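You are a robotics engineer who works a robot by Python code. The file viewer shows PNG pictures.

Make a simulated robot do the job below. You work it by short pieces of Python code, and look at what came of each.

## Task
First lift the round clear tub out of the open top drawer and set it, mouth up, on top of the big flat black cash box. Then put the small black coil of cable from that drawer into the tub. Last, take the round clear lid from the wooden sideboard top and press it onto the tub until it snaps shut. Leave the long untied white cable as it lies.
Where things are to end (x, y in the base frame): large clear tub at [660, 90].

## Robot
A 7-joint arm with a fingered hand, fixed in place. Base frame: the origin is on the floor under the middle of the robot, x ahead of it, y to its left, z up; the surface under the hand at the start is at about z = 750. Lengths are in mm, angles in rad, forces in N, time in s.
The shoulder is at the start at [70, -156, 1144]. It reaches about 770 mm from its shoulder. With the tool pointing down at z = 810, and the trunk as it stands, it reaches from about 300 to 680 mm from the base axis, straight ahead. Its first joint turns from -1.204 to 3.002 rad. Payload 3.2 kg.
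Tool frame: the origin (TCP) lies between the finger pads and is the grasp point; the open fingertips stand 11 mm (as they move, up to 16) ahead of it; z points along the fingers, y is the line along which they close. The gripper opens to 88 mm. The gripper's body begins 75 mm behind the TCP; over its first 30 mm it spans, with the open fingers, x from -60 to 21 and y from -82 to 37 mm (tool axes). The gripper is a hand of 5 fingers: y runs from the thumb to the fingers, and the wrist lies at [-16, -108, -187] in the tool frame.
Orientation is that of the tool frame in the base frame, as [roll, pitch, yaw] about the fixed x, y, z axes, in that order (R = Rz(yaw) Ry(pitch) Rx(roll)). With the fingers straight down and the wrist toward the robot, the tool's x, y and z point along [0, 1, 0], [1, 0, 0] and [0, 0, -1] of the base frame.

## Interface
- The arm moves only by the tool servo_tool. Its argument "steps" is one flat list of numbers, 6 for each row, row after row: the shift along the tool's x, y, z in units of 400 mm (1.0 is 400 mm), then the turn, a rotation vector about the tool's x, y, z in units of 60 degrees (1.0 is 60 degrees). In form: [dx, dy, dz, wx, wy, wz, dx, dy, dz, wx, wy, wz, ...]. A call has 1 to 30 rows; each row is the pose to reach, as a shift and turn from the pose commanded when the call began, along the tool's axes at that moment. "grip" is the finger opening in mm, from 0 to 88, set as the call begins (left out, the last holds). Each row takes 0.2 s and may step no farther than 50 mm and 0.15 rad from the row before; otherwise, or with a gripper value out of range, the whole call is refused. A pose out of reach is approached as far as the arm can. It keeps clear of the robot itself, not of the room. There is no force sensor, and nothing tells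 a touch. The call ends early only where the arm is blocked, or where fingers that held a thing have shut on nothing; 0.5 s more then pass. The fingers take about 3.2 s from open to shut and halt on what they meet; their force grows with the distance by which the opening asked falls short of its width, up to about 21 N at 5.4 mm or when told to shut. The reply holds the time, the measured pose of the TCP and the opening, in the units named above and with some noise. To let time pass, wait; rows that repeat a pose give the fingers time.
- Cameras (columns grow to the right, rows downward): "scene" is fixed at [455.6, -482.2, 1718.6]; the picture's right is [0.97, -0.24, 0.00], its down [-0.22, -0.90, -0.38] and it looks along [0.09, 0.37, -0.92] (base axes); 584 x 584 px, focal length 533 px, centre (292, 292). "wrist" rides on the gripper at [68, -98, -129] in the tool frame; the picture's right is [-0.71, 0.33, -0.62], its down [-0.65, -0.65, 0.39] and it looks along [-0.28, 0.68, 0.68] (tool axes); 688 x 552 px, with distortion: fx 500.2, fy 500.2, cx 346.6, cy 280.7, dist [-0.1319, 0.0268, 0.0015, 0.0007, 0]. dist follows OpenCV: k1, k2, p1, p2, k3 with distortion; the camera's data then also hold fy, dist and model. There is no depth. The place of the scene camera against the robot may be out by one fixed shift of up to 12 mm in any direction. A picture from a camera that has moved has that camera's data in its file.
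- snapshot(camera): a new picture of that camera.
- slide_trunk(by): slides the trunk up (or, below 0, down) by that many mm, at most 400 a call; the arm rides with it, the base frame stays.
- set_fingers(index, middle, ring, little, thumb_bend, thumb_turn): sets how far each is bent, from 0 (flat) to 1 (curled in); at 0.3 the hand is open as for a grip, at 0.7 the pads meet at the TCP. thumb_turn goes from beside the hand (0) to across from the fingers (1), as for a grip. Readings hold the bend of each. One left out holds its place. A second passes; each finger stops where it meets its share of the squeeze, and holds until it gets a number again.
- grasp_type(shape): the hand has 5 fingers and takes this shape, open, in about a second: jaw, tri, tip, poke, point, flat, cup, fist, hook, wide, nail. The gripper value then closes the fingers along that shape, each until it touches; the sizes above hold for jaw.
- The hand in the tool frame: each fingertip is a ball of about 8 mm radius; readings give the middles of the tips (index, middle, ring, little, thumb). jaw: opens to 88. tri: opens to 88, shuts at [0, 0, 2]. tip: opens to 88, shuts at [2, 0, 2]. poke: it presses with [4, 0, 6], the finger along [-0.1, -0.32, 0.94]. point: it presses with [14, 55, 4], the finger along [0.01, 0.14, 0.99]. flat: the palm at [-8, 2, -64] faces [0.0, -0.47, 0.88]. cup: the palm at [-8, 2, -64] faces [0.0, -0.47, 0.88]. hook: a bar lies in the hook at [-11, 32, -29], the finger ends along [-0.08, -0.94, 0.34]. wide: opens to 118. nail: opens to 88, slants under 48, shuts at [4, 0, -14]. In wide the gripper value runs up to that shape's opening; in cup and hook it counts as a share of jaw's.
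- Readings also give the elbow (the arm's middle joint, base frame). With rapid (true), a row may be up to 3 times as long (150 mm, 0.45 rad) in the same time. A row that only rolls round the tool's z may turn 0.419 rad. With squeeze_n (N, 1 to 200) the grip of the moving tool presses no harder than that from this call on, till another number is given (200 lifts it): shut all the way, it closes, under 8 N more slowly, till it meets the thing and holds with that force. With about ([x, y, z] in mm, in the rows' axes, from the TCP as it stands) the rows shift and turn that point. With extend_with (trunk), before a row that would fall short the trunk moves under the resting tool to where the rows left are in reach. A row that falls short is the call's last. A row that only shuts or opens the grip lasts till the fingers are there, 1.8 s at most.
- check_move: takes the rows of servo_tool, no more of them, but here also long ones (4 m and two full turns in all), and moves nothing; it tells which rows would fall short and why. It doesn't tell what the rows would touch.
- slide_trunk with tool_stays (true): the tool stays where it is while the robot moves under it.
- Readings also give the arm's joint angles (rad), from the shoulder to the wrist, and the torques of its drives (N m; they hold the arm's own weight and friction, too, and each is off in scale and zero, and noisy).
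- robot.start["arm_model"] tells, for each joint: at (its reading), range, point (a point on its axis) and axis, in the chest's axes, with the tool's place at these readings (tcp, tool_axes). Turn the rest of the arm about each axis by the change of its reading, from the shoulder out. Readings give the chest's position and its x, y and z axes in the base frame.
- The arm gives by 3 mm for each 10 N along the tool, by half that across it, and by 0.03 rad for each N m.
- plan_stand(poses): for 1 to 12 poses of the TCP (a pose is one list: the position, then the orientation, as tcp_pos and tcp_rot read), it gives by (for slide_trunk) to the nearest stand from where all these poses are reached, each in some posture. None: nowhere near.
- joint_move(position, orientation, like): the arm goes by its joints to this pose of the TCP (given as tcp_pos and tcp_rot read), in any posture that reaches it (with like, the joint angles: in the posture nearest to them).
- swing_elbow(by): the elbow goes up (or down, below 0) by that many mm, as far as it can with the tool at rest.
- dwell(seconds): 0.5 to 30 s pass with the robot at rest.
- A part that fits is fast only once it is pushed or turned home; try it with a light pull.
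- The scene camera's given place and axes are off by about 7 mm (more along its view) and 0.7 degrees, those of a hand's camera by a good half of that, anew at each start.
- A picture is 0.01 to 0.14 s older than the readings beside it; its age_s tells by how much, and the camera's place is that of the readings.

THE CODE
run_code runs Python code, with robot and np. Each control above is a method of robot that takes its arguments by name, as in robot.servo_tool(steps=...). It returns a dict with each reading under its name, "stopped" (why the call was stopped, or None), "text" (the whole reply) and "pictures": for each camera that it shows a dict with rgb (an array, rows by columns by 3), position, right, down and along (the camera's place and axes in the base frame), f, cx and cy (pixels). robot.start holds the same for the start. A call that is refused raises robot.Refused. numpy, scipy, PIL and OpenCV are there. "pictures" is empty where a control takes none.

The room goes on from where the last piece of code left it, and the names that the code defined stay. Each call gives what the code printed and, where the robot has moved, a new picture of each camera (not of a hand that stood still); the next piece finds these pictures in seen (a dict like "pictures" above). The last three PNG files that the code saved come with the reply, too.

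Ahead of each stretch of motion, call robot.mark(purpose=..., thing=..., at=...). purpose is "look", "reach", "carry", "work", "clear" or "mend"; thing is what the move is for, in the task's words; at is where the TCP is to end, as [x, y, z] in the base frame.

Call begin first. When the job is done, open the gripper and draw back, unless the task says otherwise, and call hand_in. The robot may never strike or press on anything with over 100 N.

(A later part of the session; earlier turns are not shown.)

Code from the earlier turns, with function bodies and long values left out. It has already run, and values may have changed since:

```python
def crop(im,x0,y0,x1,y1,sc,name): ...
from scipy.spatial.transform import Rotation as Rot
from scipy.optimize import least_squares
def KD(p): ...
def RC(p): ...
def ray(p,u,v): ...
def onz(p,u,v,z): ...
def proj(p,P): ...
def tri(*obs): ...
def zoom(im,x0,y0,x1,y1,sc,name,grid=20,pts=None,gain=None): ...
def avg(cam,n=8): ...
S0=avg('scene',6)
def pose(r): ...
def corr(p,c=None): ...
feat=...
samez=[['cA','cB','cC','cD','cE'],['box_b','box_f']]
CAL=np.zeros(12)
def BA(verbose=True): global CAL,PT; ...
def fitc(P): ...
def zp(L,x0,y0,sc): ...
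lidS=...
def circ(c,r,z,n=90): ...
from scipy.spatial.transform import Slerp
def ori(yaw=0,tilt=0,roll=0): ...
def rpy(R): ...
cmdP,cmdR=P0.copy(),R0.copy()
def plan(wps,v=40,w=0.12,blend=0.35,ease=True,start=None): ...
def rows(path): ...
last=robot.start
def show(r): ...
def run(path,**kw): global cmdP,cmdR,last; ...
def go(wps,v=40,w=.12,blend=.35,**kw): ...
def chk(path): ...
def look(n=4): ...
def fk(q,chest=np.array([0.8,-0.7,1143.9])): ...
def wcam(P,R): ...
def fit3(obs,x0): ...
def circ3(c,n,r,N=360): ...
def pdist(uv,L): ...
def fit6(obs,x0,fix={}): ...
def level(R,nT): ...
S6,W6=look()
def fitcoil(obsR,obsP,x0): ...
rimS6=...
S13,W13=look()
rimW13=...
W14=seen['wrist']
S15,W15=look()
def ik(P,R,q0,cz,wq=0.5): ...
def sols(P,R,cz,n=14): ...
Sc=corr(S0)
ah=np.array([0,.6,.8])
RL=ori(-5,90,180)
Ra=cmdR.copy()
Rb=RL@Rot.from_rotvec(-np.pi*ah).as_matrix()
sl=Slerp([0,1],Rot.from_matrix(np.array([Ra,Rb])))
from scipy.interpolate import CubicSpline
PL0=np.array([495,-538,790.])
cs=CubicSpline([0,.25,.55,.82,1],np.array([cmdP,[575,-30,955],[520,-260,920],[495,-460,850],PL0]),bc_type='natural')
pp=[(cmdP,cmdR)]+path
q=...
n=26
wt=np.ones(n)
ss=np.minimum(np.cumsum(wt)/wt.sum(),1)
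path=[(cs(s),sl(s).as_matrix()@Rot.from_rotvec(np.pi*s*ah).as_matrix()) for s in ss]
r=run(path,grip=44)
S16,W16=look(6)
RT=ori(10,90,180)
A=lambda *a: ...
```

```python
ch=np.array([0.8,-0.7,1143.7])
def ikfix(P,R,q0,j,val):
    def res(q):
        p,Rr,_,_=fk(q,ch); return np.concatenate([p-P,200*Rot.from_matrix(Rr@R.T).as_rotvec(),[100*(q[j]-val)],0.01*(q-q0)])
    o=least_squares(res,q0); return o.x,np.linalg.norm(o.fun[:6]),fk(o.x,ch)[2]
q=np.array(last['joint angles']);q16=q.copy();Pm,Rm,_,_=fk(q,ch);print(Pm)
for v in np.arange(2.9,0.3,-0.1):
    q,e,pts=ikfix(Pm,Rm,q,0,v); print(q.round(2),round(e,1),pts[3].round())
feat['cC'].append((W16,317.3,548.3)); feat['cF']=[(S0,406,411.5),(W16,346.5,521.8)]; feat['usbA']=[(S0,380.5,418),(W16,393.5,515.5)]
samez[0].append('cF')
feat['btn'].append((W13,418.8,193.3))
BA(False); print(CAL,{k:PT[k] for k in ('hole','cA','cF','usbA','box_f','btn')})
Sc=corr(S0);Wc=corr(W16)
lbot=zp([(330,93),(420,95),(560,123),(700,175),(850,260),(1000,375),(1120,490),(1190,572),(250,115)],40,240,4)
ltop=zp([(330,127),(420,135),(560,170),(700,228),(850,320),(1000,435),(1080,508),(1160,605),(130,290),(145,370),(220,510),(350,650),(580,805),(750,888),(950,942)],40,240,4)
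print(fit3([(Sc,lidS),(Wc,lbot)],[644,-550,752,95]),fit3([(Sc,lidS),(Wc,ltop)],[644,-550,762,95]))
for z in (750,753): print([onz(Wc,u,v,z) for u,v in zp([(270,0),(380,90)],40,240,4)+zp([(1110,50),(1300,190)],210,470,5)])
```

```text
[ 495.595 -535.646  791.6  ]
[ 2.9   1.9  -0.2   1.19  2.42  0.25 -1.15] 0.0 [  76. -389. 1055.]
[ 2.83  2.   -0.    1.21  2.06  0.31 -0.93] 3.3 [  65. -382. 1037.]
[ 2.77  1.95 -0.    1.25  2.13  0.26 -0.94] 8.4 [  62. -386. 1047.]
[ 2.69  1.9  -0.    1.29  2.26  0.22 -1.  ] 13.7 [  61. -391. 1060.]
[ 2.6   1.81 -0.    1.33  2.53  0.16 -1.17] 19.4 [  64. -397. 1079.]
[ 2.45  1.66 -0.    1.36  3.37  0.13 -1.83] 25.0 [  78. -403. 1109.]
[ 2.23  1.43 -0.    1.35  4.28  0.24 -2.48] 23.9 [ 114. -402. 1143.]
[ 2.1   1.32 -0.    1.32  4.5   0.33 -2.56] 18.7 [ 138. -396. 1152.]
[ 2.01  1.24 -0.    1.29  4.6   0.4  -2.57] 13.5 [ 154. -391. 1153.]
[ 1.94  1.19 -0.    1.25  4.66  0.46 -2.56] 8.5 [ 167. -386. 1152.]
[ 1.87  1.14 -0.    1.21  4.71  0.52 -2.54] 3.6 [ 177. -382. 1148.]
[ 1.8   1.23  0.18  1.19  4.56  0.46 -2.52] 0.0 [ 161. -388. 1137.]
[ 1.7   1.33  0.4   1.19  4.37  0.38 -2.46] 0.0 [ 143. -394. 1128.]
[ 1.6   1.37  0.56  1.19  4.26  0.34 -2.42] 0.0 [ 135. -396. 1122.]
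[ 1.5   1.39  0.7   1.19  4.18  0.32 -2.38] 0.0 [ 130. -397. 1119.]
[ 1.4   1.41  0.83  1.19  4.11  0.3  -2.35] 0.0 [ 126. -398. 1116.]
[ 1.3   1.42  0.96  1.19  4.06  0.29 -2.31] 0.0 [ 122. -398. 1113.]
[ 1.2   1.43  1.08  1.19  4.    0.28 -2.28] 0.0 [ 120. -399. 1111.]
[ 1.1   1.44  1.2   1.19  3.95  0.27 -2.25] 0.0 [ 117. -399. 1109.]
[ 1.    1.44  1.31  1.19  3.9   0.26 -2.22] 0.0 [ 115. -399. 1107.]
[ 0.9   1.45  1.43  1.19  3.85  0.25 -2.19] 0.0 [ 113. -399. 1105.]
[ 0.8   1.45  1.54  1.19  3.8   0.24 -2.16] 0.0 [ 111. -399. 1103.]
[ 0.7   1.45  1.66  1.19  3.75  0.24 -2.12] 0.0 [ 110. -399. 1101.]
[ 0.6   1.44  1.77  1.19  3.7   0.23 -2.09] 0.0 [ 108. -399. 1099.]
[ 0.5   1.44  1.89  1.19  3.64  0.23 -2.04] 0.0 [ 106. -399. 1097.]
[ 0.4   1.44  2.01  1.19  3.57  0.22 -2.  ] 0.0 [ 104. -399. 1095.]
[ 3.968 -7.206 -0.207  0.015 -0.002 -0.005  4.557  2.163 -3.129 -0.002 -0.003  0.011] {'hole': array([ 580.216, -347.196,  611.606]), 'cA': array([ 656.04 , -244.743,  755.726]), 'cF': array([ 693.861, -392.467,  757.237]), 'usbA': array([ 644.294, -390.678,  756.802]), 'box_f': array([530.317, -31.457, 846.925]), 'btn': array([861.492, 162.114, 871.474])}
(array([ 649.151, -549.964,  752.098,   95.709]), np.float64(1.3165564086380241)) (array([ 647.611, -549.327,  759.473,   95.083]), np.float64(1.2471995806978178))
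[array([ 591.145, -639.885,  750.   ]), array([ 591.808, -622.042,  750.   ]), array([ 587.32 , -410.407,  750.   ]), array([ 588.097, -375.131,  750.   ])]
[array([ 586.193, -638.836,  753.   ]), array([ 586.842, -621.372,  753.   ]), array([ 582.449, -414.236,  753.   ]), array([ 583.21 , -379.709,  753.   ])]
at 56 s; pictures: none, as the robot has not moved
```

```python
hp=np.array([[10,40,12],[-10,40,12],[0,-40,11],[-60,37,-30],[24,40,-60],[68,-98,-129],[-60,37,-100]])
for Pt,like in ((A(500,-545,790),[0.9,1.4,1.45,1.15,0.7,-0.25,0.95]),(A(510,-545,775),[1.3,1.3,0.95,1.05,0.8,-0.3,0.9]),(A(510,-545,775),[0.9,1.3,1.45,1.05,0.5,-0.25,1.2])):
    qt,e,pts=ik(Pt,RL,like,1143.7); print('target',Pt,qt.round(2),e)
    for s in np.linspace(0,1,11):
        p,R,pts,_=fk(q16+(qt-q16)*s,ch); H=p+hp@R.T
        print('  ',p.round(),'max x',H[:,0].max().round(),'min z',H[:,2].min().round(),'max y',H[:,1].max().round(),'elbow',pts[3].round(),'wrist',pts[5].round())
```

```text
target [ 500. -545.  790.] [ 0.92  1.41  1.41  1.11  0.64 -0.28  1.04] 0.0012160303440382225
   [ 496. -536.  792.] max x 508.0 min z 752.0 max y -468.0 elbow [  81. -392. 1063.] wrist [ 311. -504.  899.]
   [ 464. -584.  796.] max x 477.0 min z 755.0 max y -509.0 elbow [  71. -396. 1076.] wrist [ 290. -526.  911.]
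   [ 442. -624.  810.] max x 456.0 min z 766.0 max y -544.0 elbow [  66. -400. 1090.] wrist [ 277. -543.  924.]
   [ 431. -652.  830.] max x 446.0 min z 782.0 max y -570.0 elbow [  66. -402. 1103.] wrist [ 271. -555.  938.]
   [ 432. -667.  850.] max x 446.0 min z 799.0 max y -587.0 elbow [  70. -404. 1114.] wrist [ 272. -561.  950.]
   [ 442. -670.  865.] max x 455.0 min z 809.0 max y -593.0 elbow [  78. -405. 1122.] wrist [ 279. -562.  957.]
   [ 458. -661.  871.] max x 472.0 min z 813.0 max y -587.0 elbow [  87. -405. 1126.] wrist [ 288. -559.  958.]
   [ 476. -641.  867.] max x 491.0 min z 808.0 max y -570.0 elbow [  98. -404. 1125.] wrist [ 299. -551.  952.]
   [ 492. -614.  851.] max x 507.0 min z 796.0 max y -544.0 elbow [ 108. -402. 1121.] wrist [ 309. -540.  940.]
   [ 501. -581.  825.] max x 515.0 min z 777.0 max y -512.0 elbow [ 115. -400. 1112.] wrist [ 315. -527.  921.]
   [ 500. -545.  790.] max x 513.0 min z 750.0 max y -477.0 elbow [ 120. -397. 1100.] wrist [ 315. -513.  898.]
target [ 510. -545.  775.] [ 1.19  1.29  0.98  1.    0.94 -0.35  0.89] 0.0010170488237460774
   [ 496. -536.  792.] max x 508.0 min z 752.0 max y -468.0 elbow [  81. -392. 1063.] wrist [ 311. -504.  899.]
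   [ 463. -588.  795.] max x 477.0 min z 754.0 max y -512.0 elbow [  73. -397. 1078.] wrist [ 291. -528.  910.]
   [ 441. -630.  809.] max x 455.0 min z 765.0 max y -549.0 elbow [  71. -401. 1093.] wrist [ 278. -546.  924.]
   [ 429. -660.  829.] max x 444.0 min z 780.0 max y -578.0 elbow [  74. -403. 1106.] wrist [ 272. -559.  937.]
   [ 430. -678.  848.] max x 444.0 min z 796.0 max y -597.0 elbow [  80. -404. 1117.] wrist [ 274. -566.  948.]
   [ 440. -682.  863.] max x 453.0 min z 806.0 max y -604.0 elbow [  90. -404. 1125.] wrist [ 281. -568.  954.]
   [ 458. -674.  869.] max x 471.0 min z 809.0 max y -599.0 elbow [ 102. -403. 1129.] wrist [ 291. -565.  954.]
   [ 478. -654.  863.] max x 492.0 min z 803.0 max y -582.0 elbow [ 116. -401. 1128.] wrist [ 303. -557.  947.]
   [ 496. -624.  845.] max x 511.0 min z 788.0 max y -554.0 elbow [ 129. -398. 1122.] wrist [ 314. -546.  932.]
   [ 508. -587.  815.] max x 522.0 min z 766.0 max y -518.0 elbow [ 140. -394. 1111.] wrist [ 322. -530.  910.]
   [ 510. -545.  775.] max x 523.0 min z 735.0 max y -477.0 elbow [ 148. -388. 1096.] wrist [ 325. -513.  883.]
target [ 510. -545.  775.] [ 0.82  1.33  1.51  1.    0.59 -0.3   1.08] 0.0015131339386590173
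   [ 496. -536.  792.] max x 508.0 min z 752.0 max y -468.0 elbow [  81. -392. 1063.] wrist [ 311. -504.  899.]
   [ 462. -592.  800.] max x 476.0 min z 759.0 max y -517.0 elbow [  71. -397. 1078.] wrist [ 289. -531.  914.]
   [ 440. -637.  819.] max x 455.0 min z 774.0 max y -557.0 elbow [  68. -401. 1094.] wrist [ 277. -551.  932.]
   [ 432. -668.  845.] max x 446.0 min z 794.0 max y -588.0 elbow [  70. -403. 1108.] wrist [ 273. -564.  949.]
   [ 436. -683.  868.] max x 450.0 min z 812.0 max y -605.0 elbow [  77. -405. 1119.] wrist [ 277. -571.  962.]
   [ 452. -684.  884.] max x 464.0 min z 823.0 max y -610.0 elbow [  88. -405. 1126.] wrist [ 288. -571.  969.]
   [ 473. -671.  888.] max x 487.0 min z 825.0 max y -600.0 elbow [ 100. -403. 1127.] wrist [ 301. -565.  967.]
   [ 494. -647.  878.] max x 509.0 min z 815.0 max y -580.0 elbow [ 112. -401. 1123.] wrist [ 315. -556.  957.]
   [ 510. -616.  854.] max x 525.0 min z 796.0 max y -550.0 elbow [ 123. -398. 1114.] wrist [ 325. -543.  939.]
   [ 516. -581.  819.] max x 531.0 min z 769.0 max y -514.0 elbow [ 130. -395. 1100.] wrist [ 329. -528.  913.]
   [ 510. -545.  775.] max x 523.0 min z 735.0 max y -477.0 elbow [ 133. -390. 1083.] wrist [ 325. -513.  883.]
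at 56 s; pictures: none, as the robot has not moved
```

```python
Pt=A(505,-543,783)
qt,e,pts=ik(Pt,RL,[0.95,1.38,1.4,1.08,0.65,-0.28,1.02],1143.7)
robot.mark(purpose="reach",thing="round clear lid",at=Pt.tolist())
r=robot.joint_move(position=Pt.tolist(),orientation=rpy(RL),like=qt.tolist()); last=r
cmdP,cmdR=Pt.copy(),RL.copy(); show(r)
chk([(A(520,-545,760),RL),(A(545,-545,760),RL),(A(570,-545,760),RL),(A(560,-540,800),RL),(A(560,-400,880),ori(0,90,180)),(A(560,-200,950),ori(5,90,180)),(A(550,0,960),RT),(A(557,70,940),RT),(A(557,70,912),RT)])
S17,W17=look(6); r17=r
zoom(W17['rgb'],40,220,400,500,3.5,'b.png',grid=20,gain=(80,220),pts=[proj(corr(W17),circ((648,-549.7),95.3,752)),proj(corr(W17),circ((648,-549.7),95,760))])
```

```text
t 59.4 stopped None P [ 505.2 -543.7  783.7] err [ 0.2 -0.7  0.7] rot err [0. 0. 0.] open 43.8
 q [0.99, 1.381, 1.311, 1.093, 0.726, -0.279, 0.977] tau [7.69, 6.96, 4.38, -1.82, 0.2, -0.47, -0.1] elbow [131.1, -395.3, 1097.6] chest 1144.9
 tips [[9.8, 30.7, 3.2], [-8.8, 30.3, 4.2], [-28.3, -5.3, -48.5], [-41.9, -6.3, -52.8], [0.4, -30.2, 1.5]] [0.5, 0.5, 0.96, 0.97, 0.5, 1.0]
every row is in reach
fingertips at the last pose, as now bent (base frame): [[562.0, 62.0, 882.0], [559.0, 80.0, 882.0], [505.0, 89.0, 917.0], [498.0, 102.0, 919.0], [559.0, 70.0, 942.0]]
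at 59 s; pictures: scene, wrist, b.png
```

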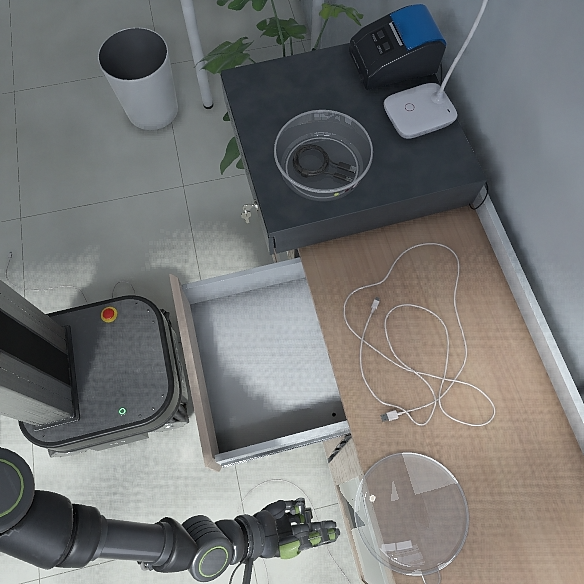

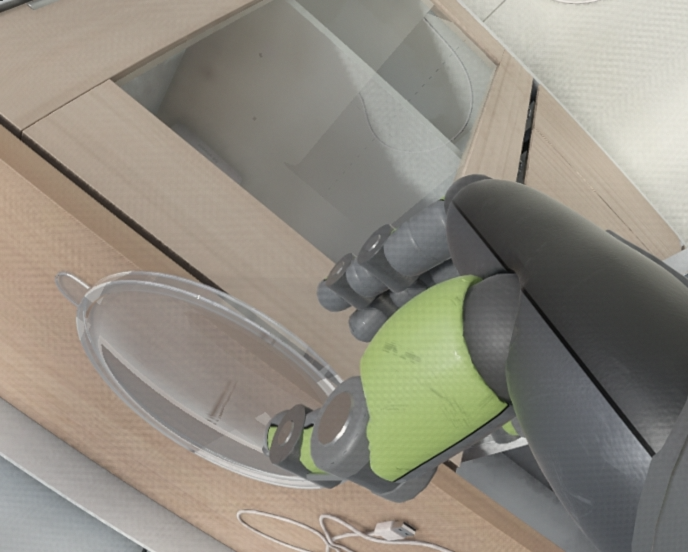

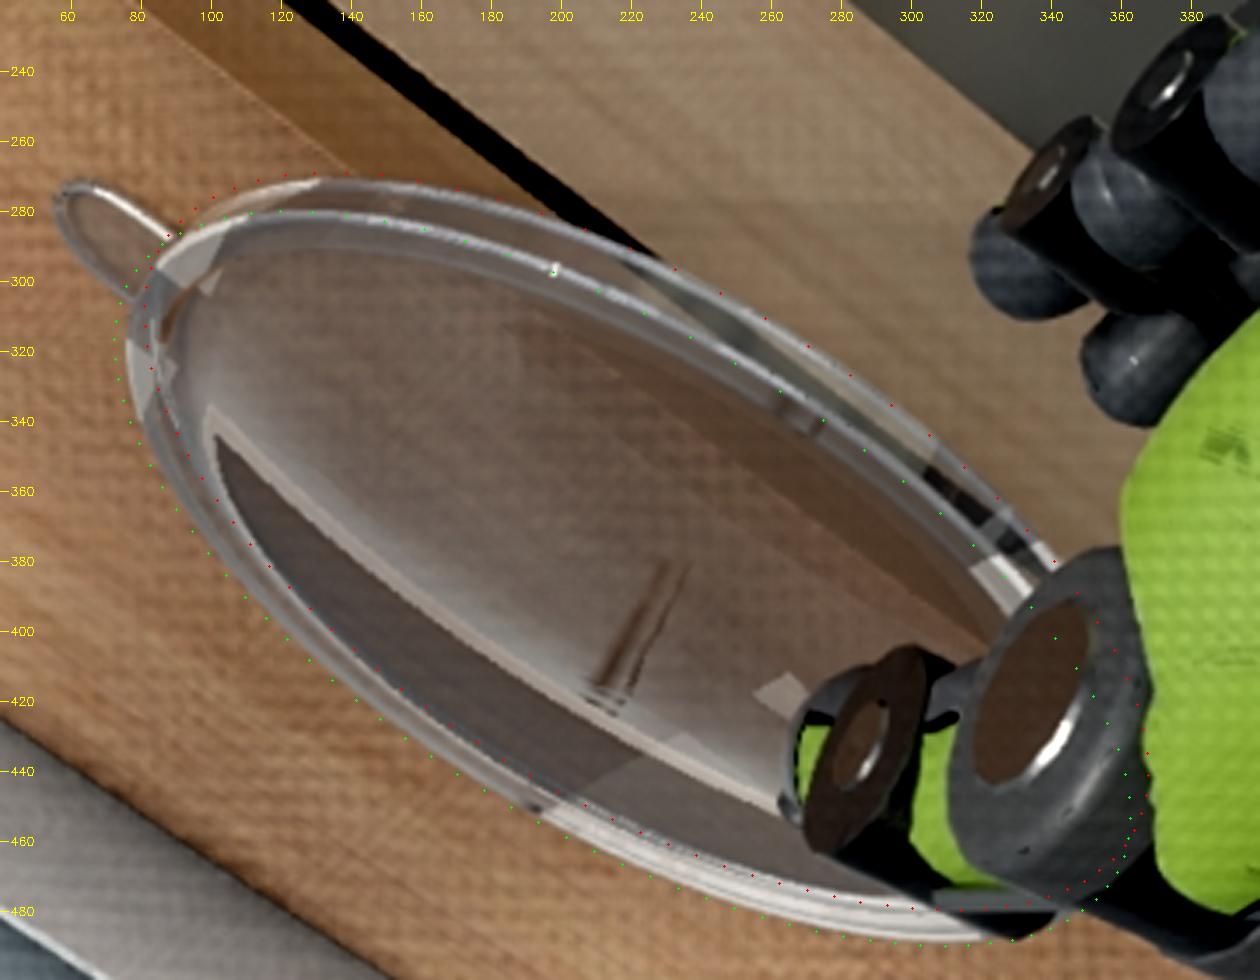

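```python
GL=A(567,-542,759)
robot.mark(purpose="reach",thing="round clear lid",at=GL.tolist())
r=go([([532,-540,760],RL),(GL,RL)],v=14)
S18,W18=look(6); r18=r; P18,R18=pose(r)
zoom(W18['rgb'],60,200,460,552,3,'b.png',grid=20,gain=(40,220),pts=[proj(corr(W18),circ((647,-549),94,752)),proj(corr(W18),circ((647,-549),94,760)),proj(corr(W18),[[586,y,752] for y in range(-650,-450,5)]),proj(corr(W18),P18+np.array(r['fingertips'])@R18.T)])
zoom(S18['rgb'],300,440,490,584,6,'a.png',grid=20,pts=[proj(corr(S18),P18+np.array(r['fingertips'])@R18.T)])
```

```text
t 62.0 stopped None P [ 567.8 -541.8  759.5] err [0.8 0.2 0.5] rot err [-0.002  0.     0.001] open 43.8
 q [1.014, 0.995, 1.143, 0.565, 0.658, -0.415, 1.26] tau [10.83, 5.85, 2.49, -3.58, 0.3, -0.32, -0.05] elbow [197.6, -351.1, 1050.6] chest 1144.9
 tips [[9.8, 30.7, 3.2], [-8.8, 30.3, 4.2], [-28.3, -5.3, -48.5], [-41.9, -6.3, -52.8], [0.4, -30.2, 1.5]] [0.5, 0.5, 0.96, 0.97, 0.5, 1.0]
at 62 s; pictures: scene, wrist, b.png, a.png
```

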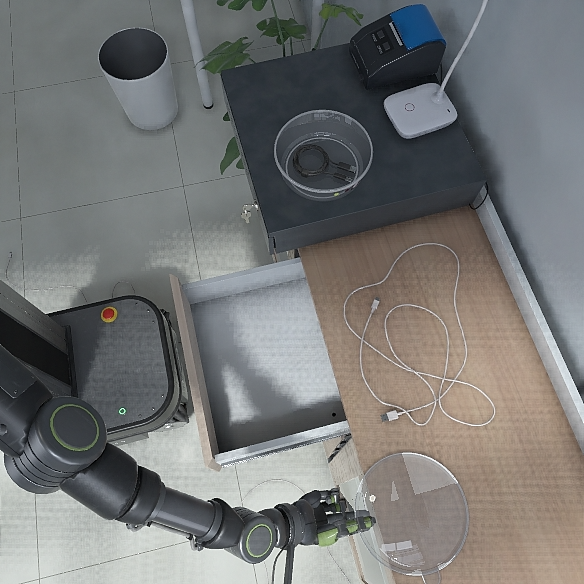

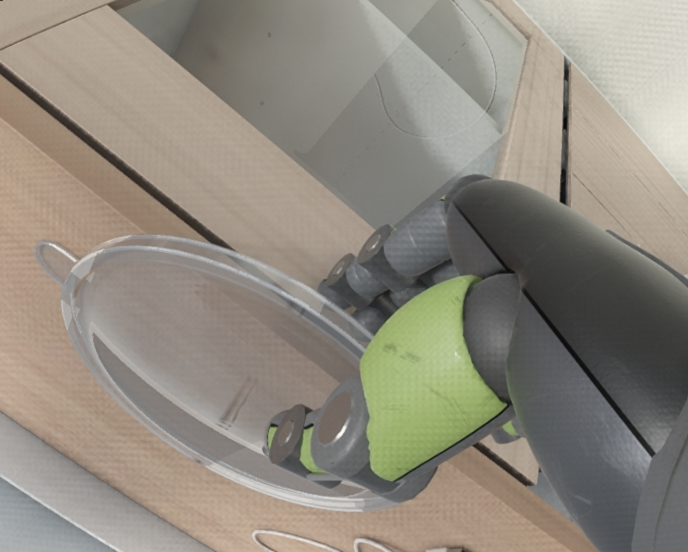

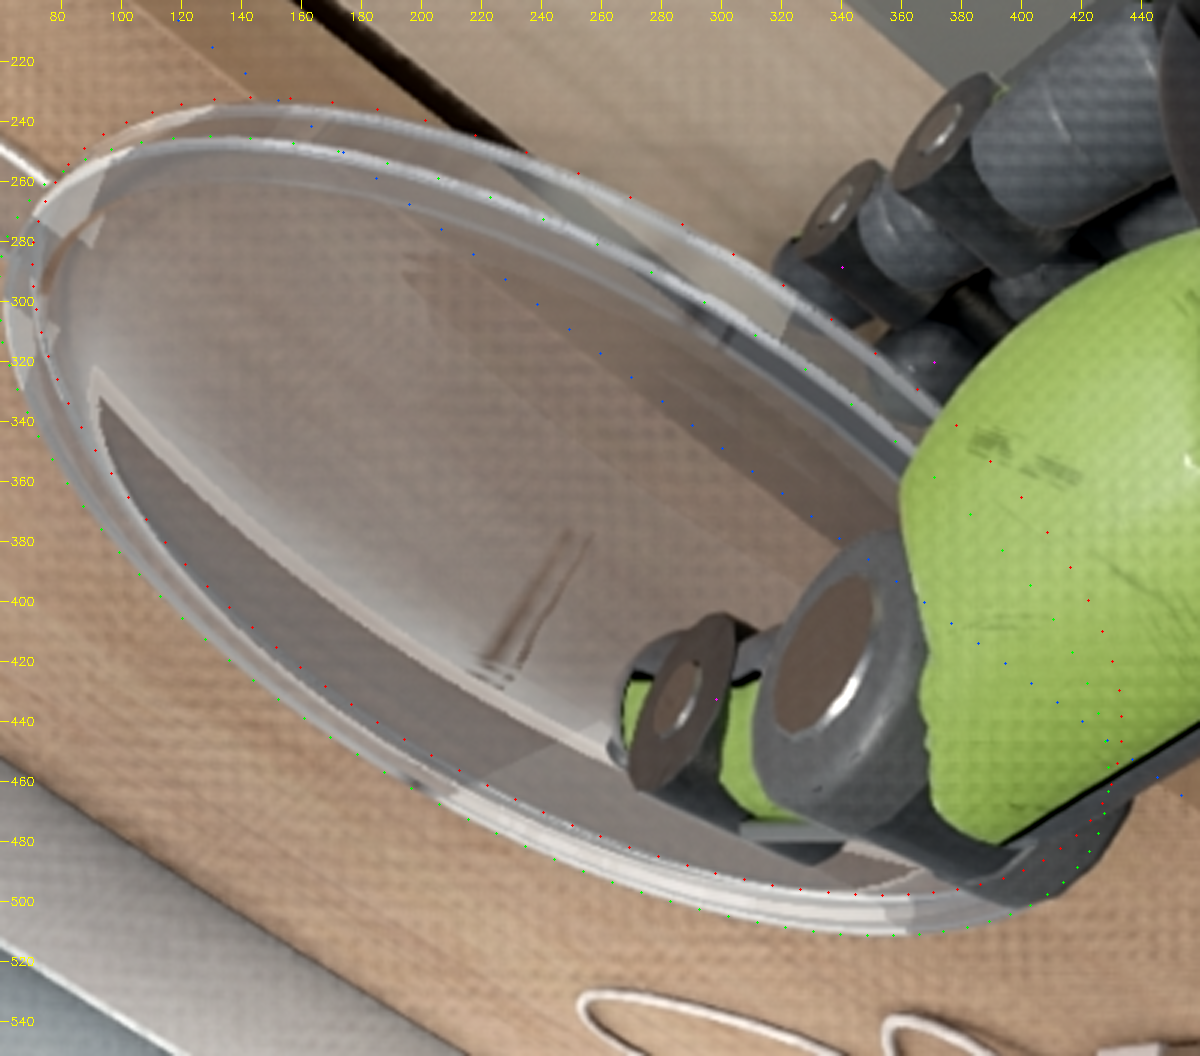

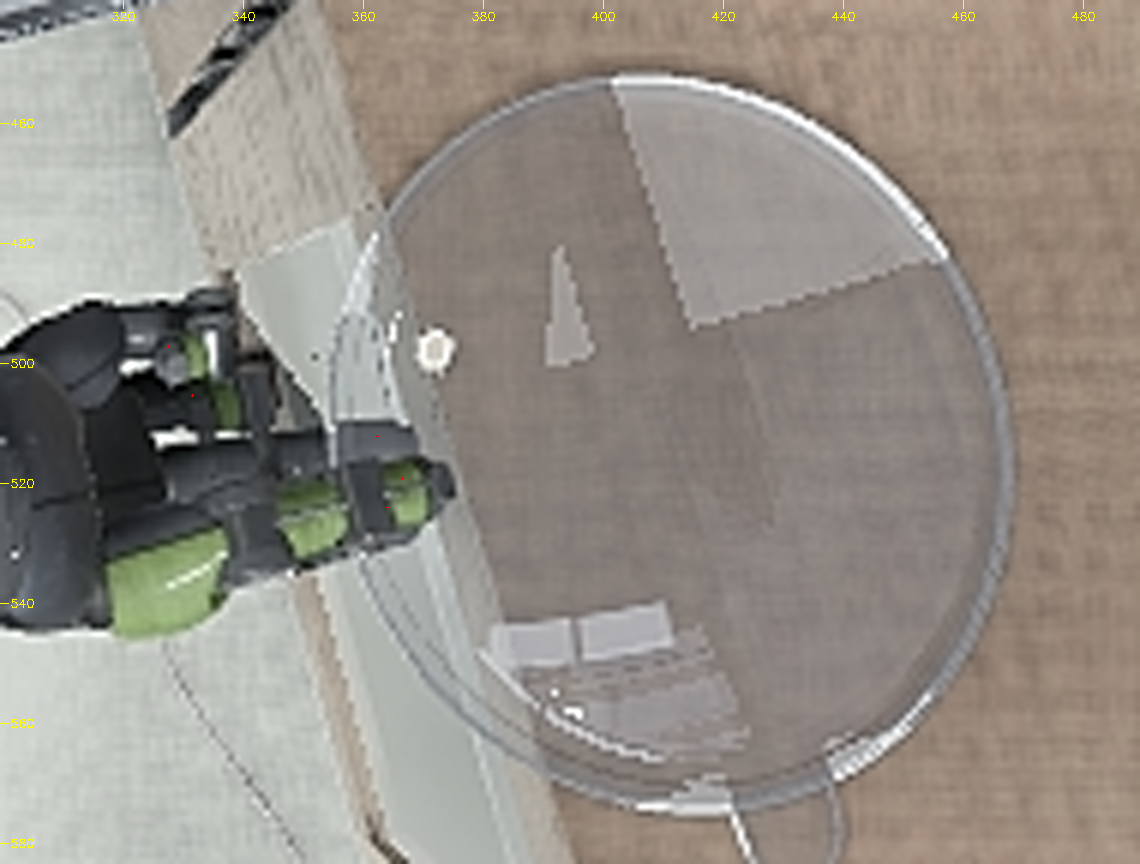

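```python
GL2=A(569,-542.3,757)
r=run([(GL2,RL)])
r=run([(GL2,RL)],grip=0,squeeze_n=18)
W19=robot.snapshot(camera='wrist')['pictures']['wrist']
robot.mark(purpose="carry",thing="round clear lid",at=[562,-535,800])
r=go([(GL2+[-2,0,15],RL),([562,-535,800],RL)],v=10)
S20,W20=look(4); r20=r; P20,R20=pose(r)
zoom(W19['rgb'],20,180,460,552,2.5,'a.png',grid=20,gain=(40,220))
zoom(W20['rgb'],20,180,460,552,2.5,'b.png',grid=20,gain=(40,220))
zoom(S20['rgb'],300,440,490,584,6,'c.png',grid=20)
```

```text
t 62.5 stopped None P [ 568.3 -541.6  756.6] err [-0.7  0.7 -0.4] rot err [-0.002  0.     0.002] open 43.8
 q [1.002, 0.963, 1.138, 0.518, 0.66, -0.431, 1.278] tau [9.72, 5.95, 2.6, -3.8, 0.36, -0.17, -0.05] elbow [201.4, -342.8, 1046.0] chest 1144.9
 tips [[9.8, 30.7, 3.2], [-8.8, 30.3, 4.2], [-28.3, -5.3, -48.5], [-41.9, -6.3, -52.8], [0.4, -30.2, 1.5]] [0.5, 0.5, 0.96, 0.97, 0.5, 1.0]
t 66.2 stopped None P [ 568.1 -541.8  757.1] err [-0.9  0.5  0.1] rot err [-0.003 -0.002 -0.001] open 2.0
 q [1.0, 0.965, 1.14, 0.518, 0.661, -0.431, 1.272] tau [9.64, 5.39, 2.19, -4.32, 0.4, -0.25, -0.01] elbow [201.4, -342.8, 1046.0] chest 1144.9
 tips [[8.3, 9.3, 0.4], [-10.3, 5.5, 3.4], [-28.1, -3.8, -51.5], [-41.6, -6.5, -57.4], [-1.1, -6.8, 1.2]] [0.7, 0.7, 0.99, 1.0, 0.69, 1.0]
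t 67.9 stopped None P [ 560.8 -535.1  800.2] err [-1.2 -0.1  0.2] rot err [-0.001  0.    -0.002] open 2.0
 q [1.234, 1.223, 1.086, 0.944, 0.557, -0.258, 1.25] tau [9.47, 3.2, 4.39, -2.83, 0.2, -0.35, 0.01] elbow [168.0, -382.0, 1099.2] chest 1144.9
 tips [[8.3, 9.3, 0.4], [-9.0, 6.3, 2.7], [-28.0, -2.7, -54.2], [-41.5, -5.7, -59.7], [0.0, -7.0, 0.8]] [0.7, 0.7, 1.0, 1.0, 0.69, 1.0]
at 68 s; pictures: scene, wrist, a.png, b.png, c.png
```

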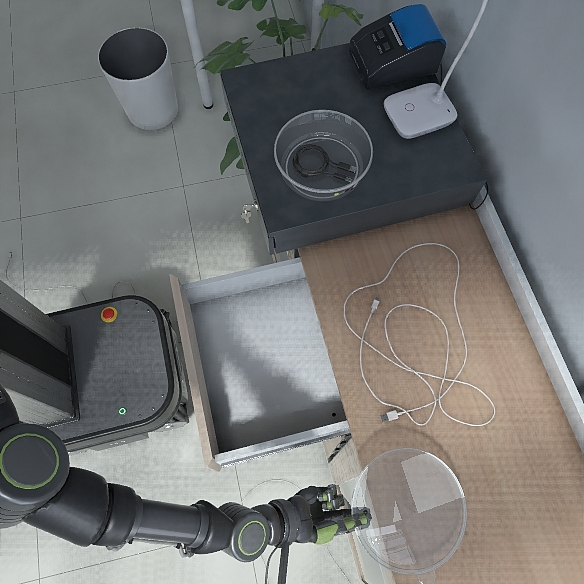

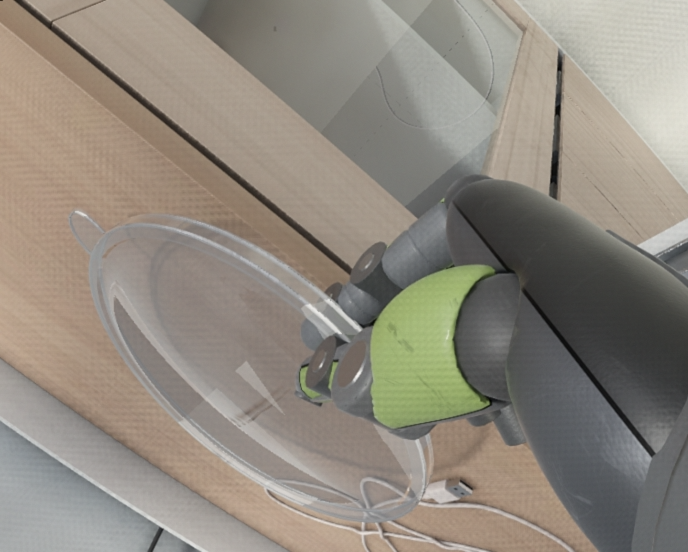

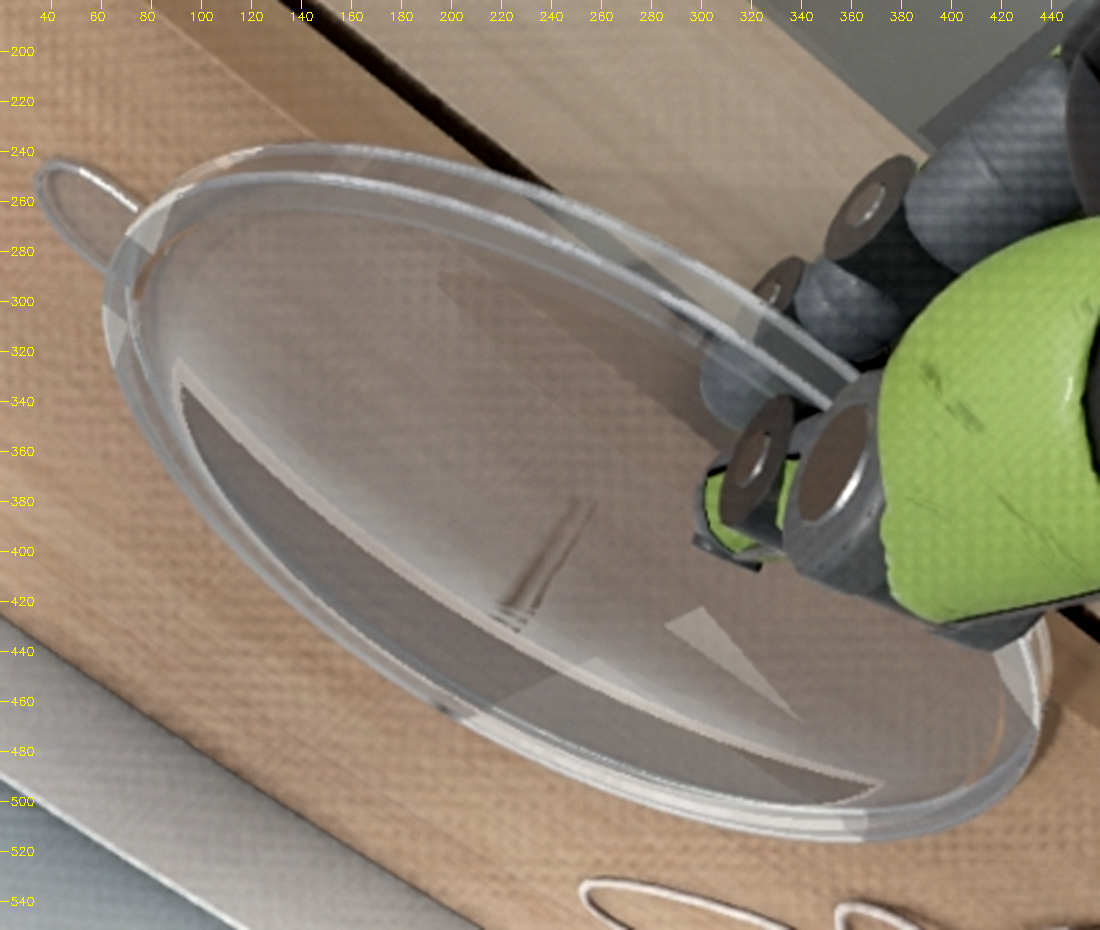

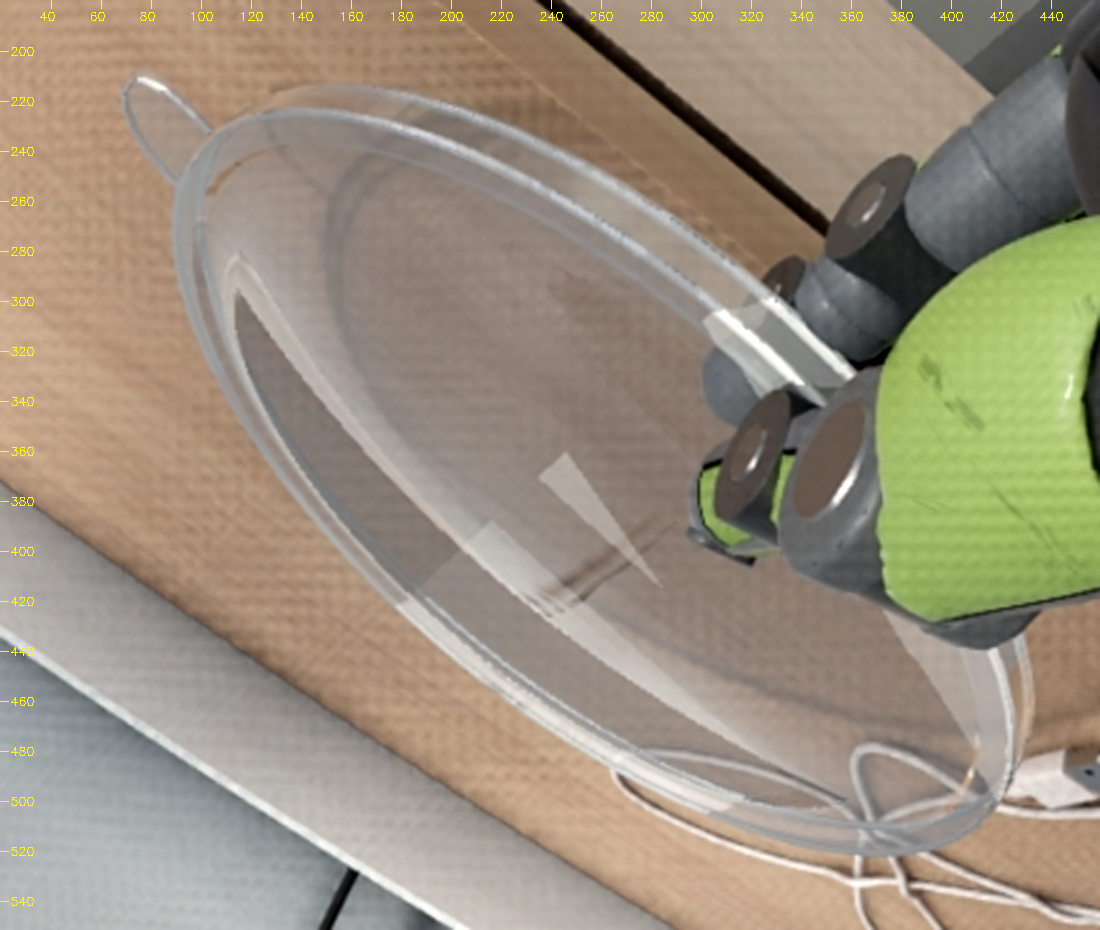

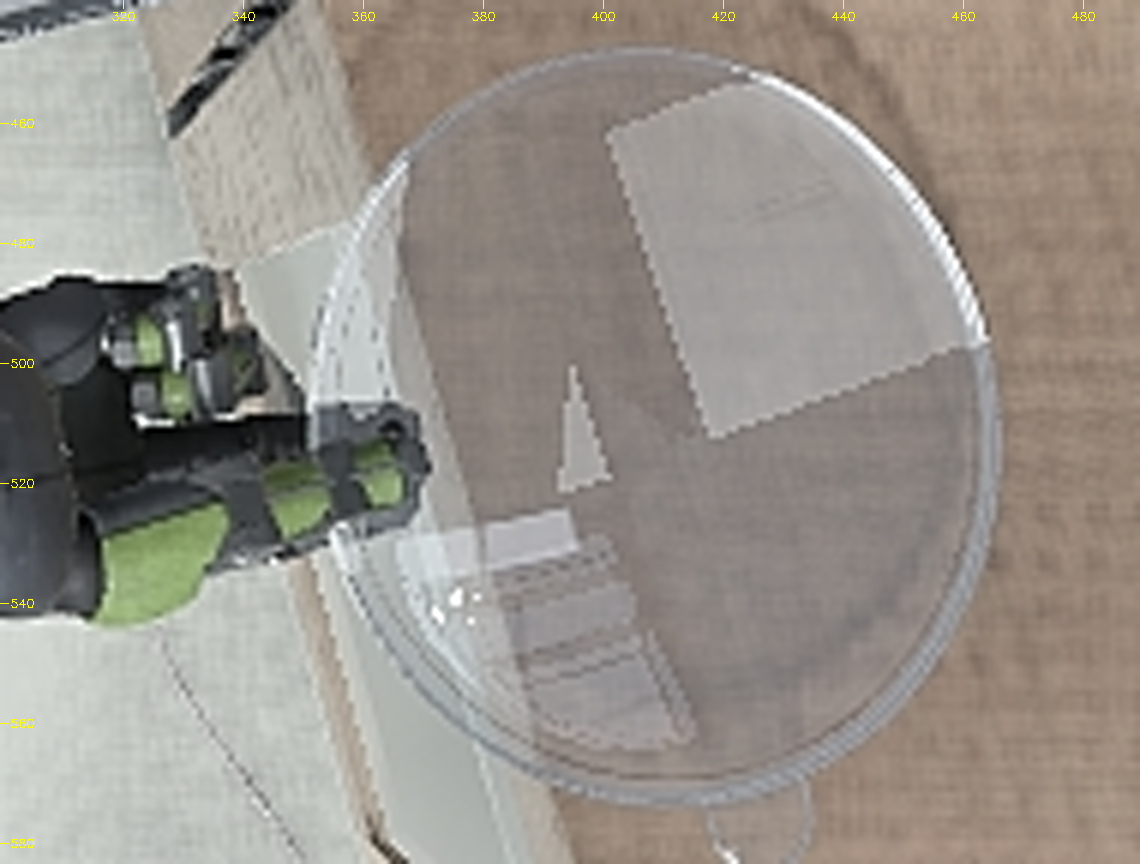

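```python
t19=zp([(290,173),(200,183),(135,225),(103,310),(125,400),(200,510),(320,622),(460,716),(600,785),(750,830),(880,840),(980,808),(1033,730),(1020,660),(400,185),(520,220),(650,283),(760,355),(828,405)],20,180,2.5)
print(fit6([(corr(S0),lidS),(corr(W19),t19)],[647,-549,759,0,0,94]))
t20=zp([(310,108),(240,122),(190,165),(172,240),(200,350),(280,480),(400,608),(540,717),(700,808),(830,848),(910,853),(980,825),(1012,760),(1000,660),(420,124),(530,175),(640,248),(725,313),(820,400)],20,180,2.5)
s20=zp([(640,46),(520,70),(405,155),(335,270),(310,390),(335,540),(420,690),(530,775),(660,807),(800,780),(920,680),(990,540),(1000,430),(970,280),(880,145),(760,70)],300,440,6)
x,e=fit6([(corr(S20),s20),(corr(W20),t20)],[638,-542,790,0.1,-0.1,94]); print(x,e)
x2,e=fit6([(corr(W20),t20)],x,fix={5:93.7}); print(x2,e)
lidT=R20.T@(x[:3]-P20); n=np.array([x[3],x[4],1]); n/=np.linalg.norm(n); lnT=R20.T@n; print(lidT,lnT)
zoom(W15['rgb'],60,180,460,552,3,'a.png',grid=20,gain=(20,200))
zoom(W14['rgb'],130,90,500,552,2.5,'b.png',grid=20,gain=(20,200))
S21=avg('scene',10)
zoom(S21['rgb'],260,95,390,210,9,'c.png',grid=10,gain=(20,200),pts=[rimS6])
```

```text
(array([ 647.426, -548.345,  758.689,    0.013,   -0.011,   95.414]), np.float64(2.43))
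[ 640.042 -543.055  794.127    0.084   -0.136   94.981] 0.86
[ 637.834 -542.712  795.154    0.082   -0.136   93.7  ] 0.7
[ 0.858  6.057 79.637] [ 0.128 -0.987  0.095]
at 68 s; pictures: a.png, b.png, c.png
```

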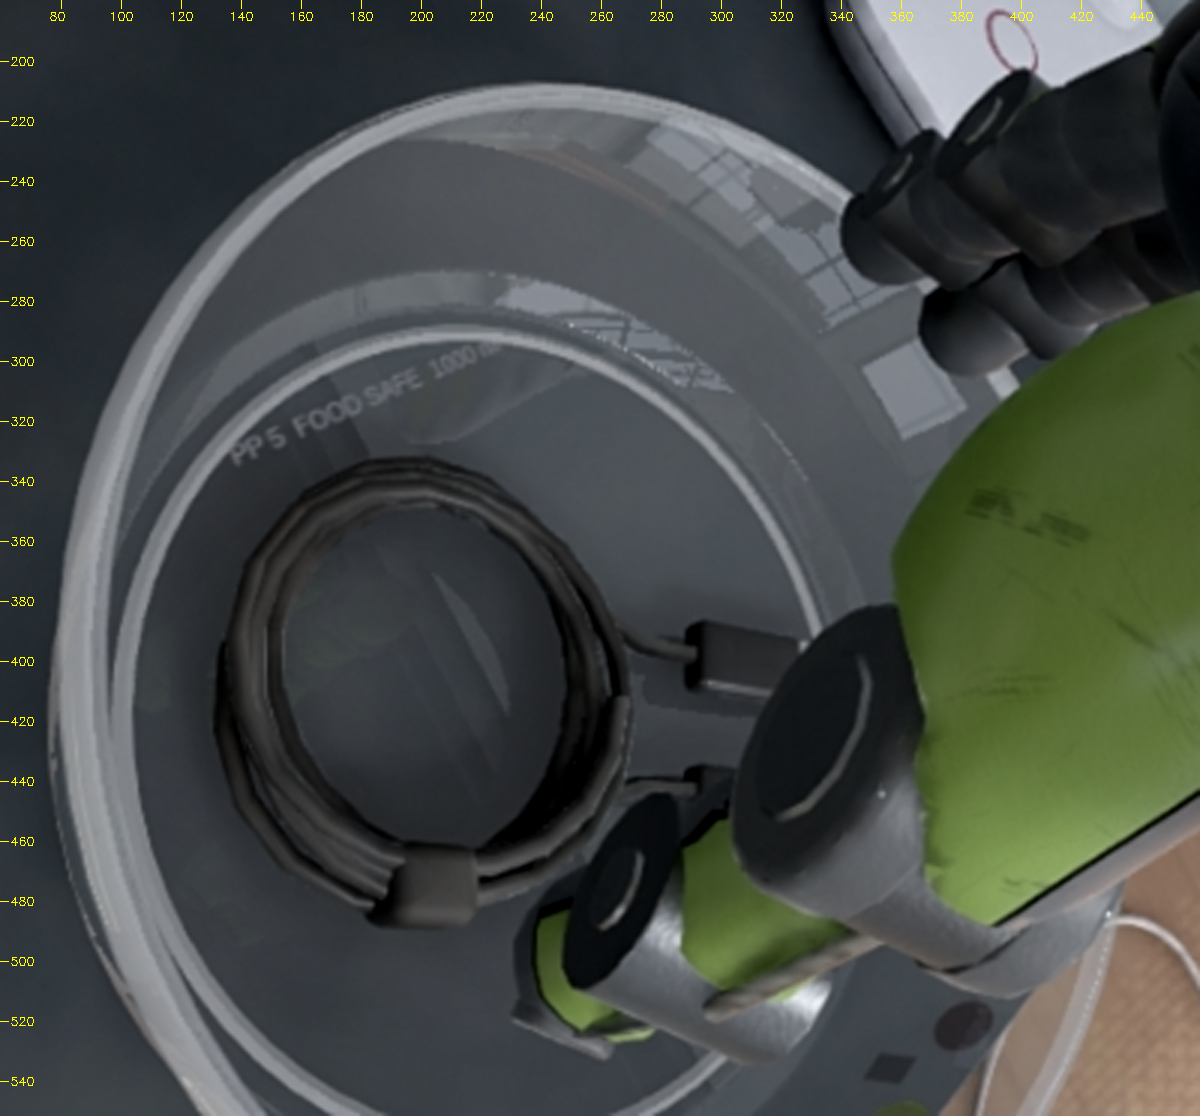

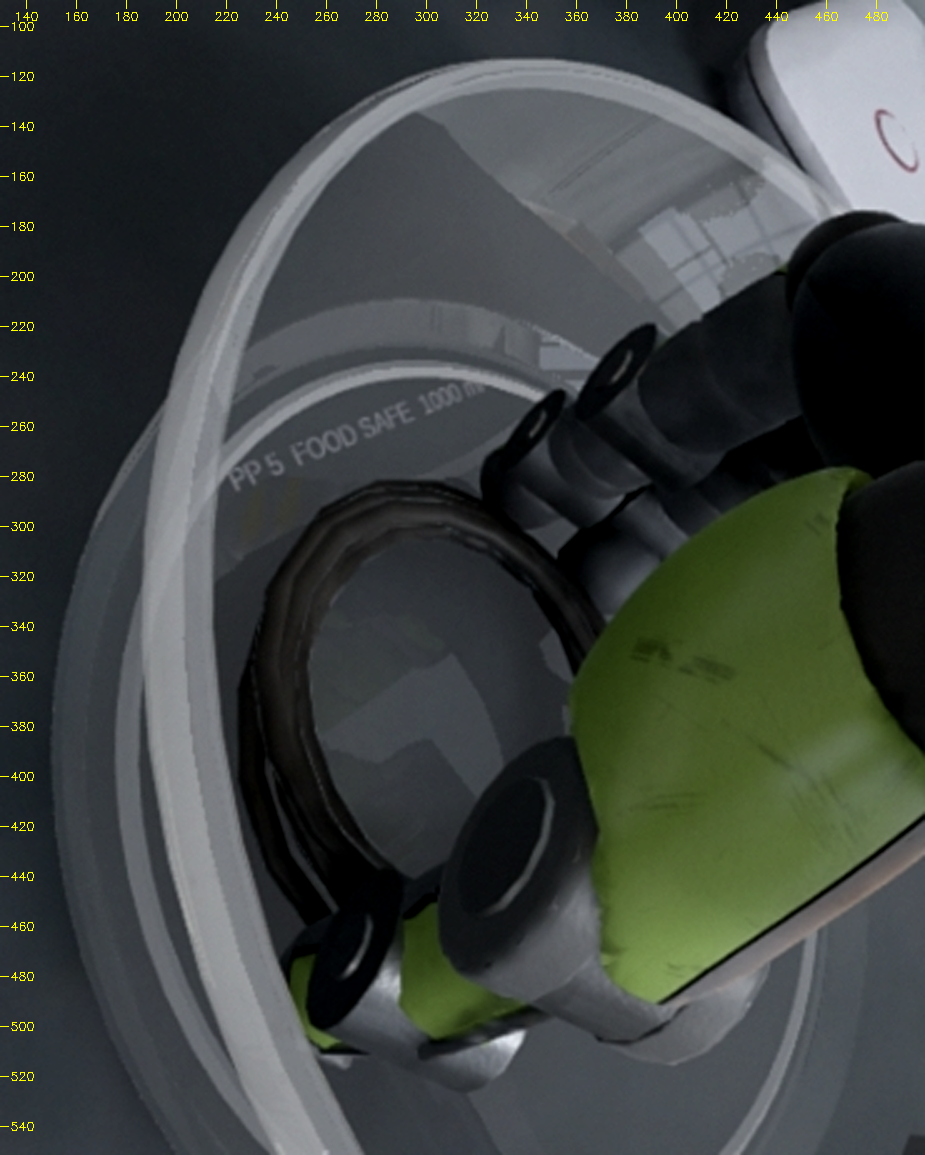

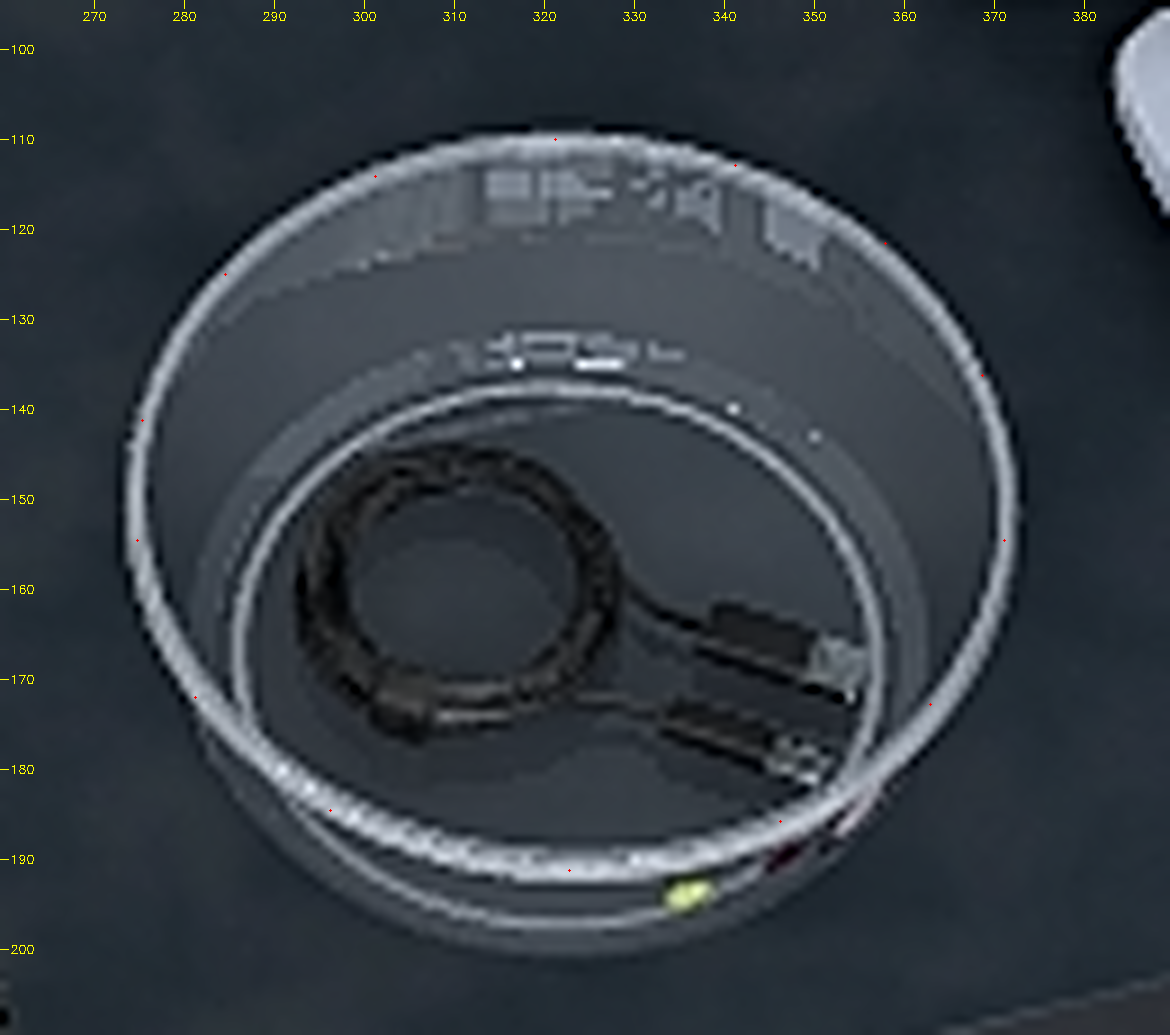

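```python
x,e=fit3([(corr(S6),rimS6),(corr(W13),rimW13)],[661,87,898,90]); print(x)
TC=A(661,83.5,905)
Rl=level(ori(10,90,180),lnT)
dirv=Rl@lidT; dirv[2]=0; dirv/=np.linalg.norm(dirv)
Pl=TC+[0,0,8]-25*dirv-Rl@lidT; print(Pl,dirv)
robot.mark(purpose="carry",thing="round clear lid",at=Pl.tolist())
path=plan([([565,-420,890],level(ori(-2,90,180),lnT)),([562,-190,960],level(ori(4,90,180),lnT)),(Pl+[0,-45,48],Rl),(Pl+[0,0,25],Rl)],v=34)
chk(path)
r=run(path)
S22,W22=look(6); r22=r; P22,R22=pose(r)
C=circ3(P22+R22@lidT,R22@lnT,94.7,90)
zoom(W22['rgb'],20,150,480,552,2.7,'b.png',grid=20,gain=(20,200),pts=[proj(corr(W22),C),proj(corr(W22),circ(TC,91,905))])
zoom(S22['rgb'],230,80,390,220,8,'c.png',grid=10,gain=(20,200),pts=[proj(corr(S22),C)])
```

```text
[660.641  83.46  905.137  90.042]
[557.489  66.768 911.326] [0.987 0.16  0.   ]
every row is in reach
fingertips at the last pose, as now bent (base frame): [[561.0, 58.0, 929.0], [560.0, 76.0, 930.0], [499.0, 85.0, 930.0], [491.0, 98.0, 931.0], [558.0, 68.0, 943.0]]
t 73.4 stopped None P [557.7  66.4 937.9] err [ 0.211 -0.368  1.574] rot err [0.003 0.003 0.003] open 0.2
 q [0.953, 0.407, 1.787, 1.841, 0.035, 1.351, 1.171] tau [12.1, -1.36, 5.85, 2.94, -0.95, -0.33, -0.1] elbow [271.2, -229.5, 1010.2] chest 1143.5
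 tips [[9.6, 9.4, 0.8], [-9.7, 5.3, 2.9], [-29.4, -1.9, -55.6], [-42.2, -5.0, -59.6], [-0.4, -7.8, 2.4]] [0.69, 0.71, 1.0, 1.0, 0.69, 1.0]
at 73 s; pictures: scene, wrist, b.png, c.png
```

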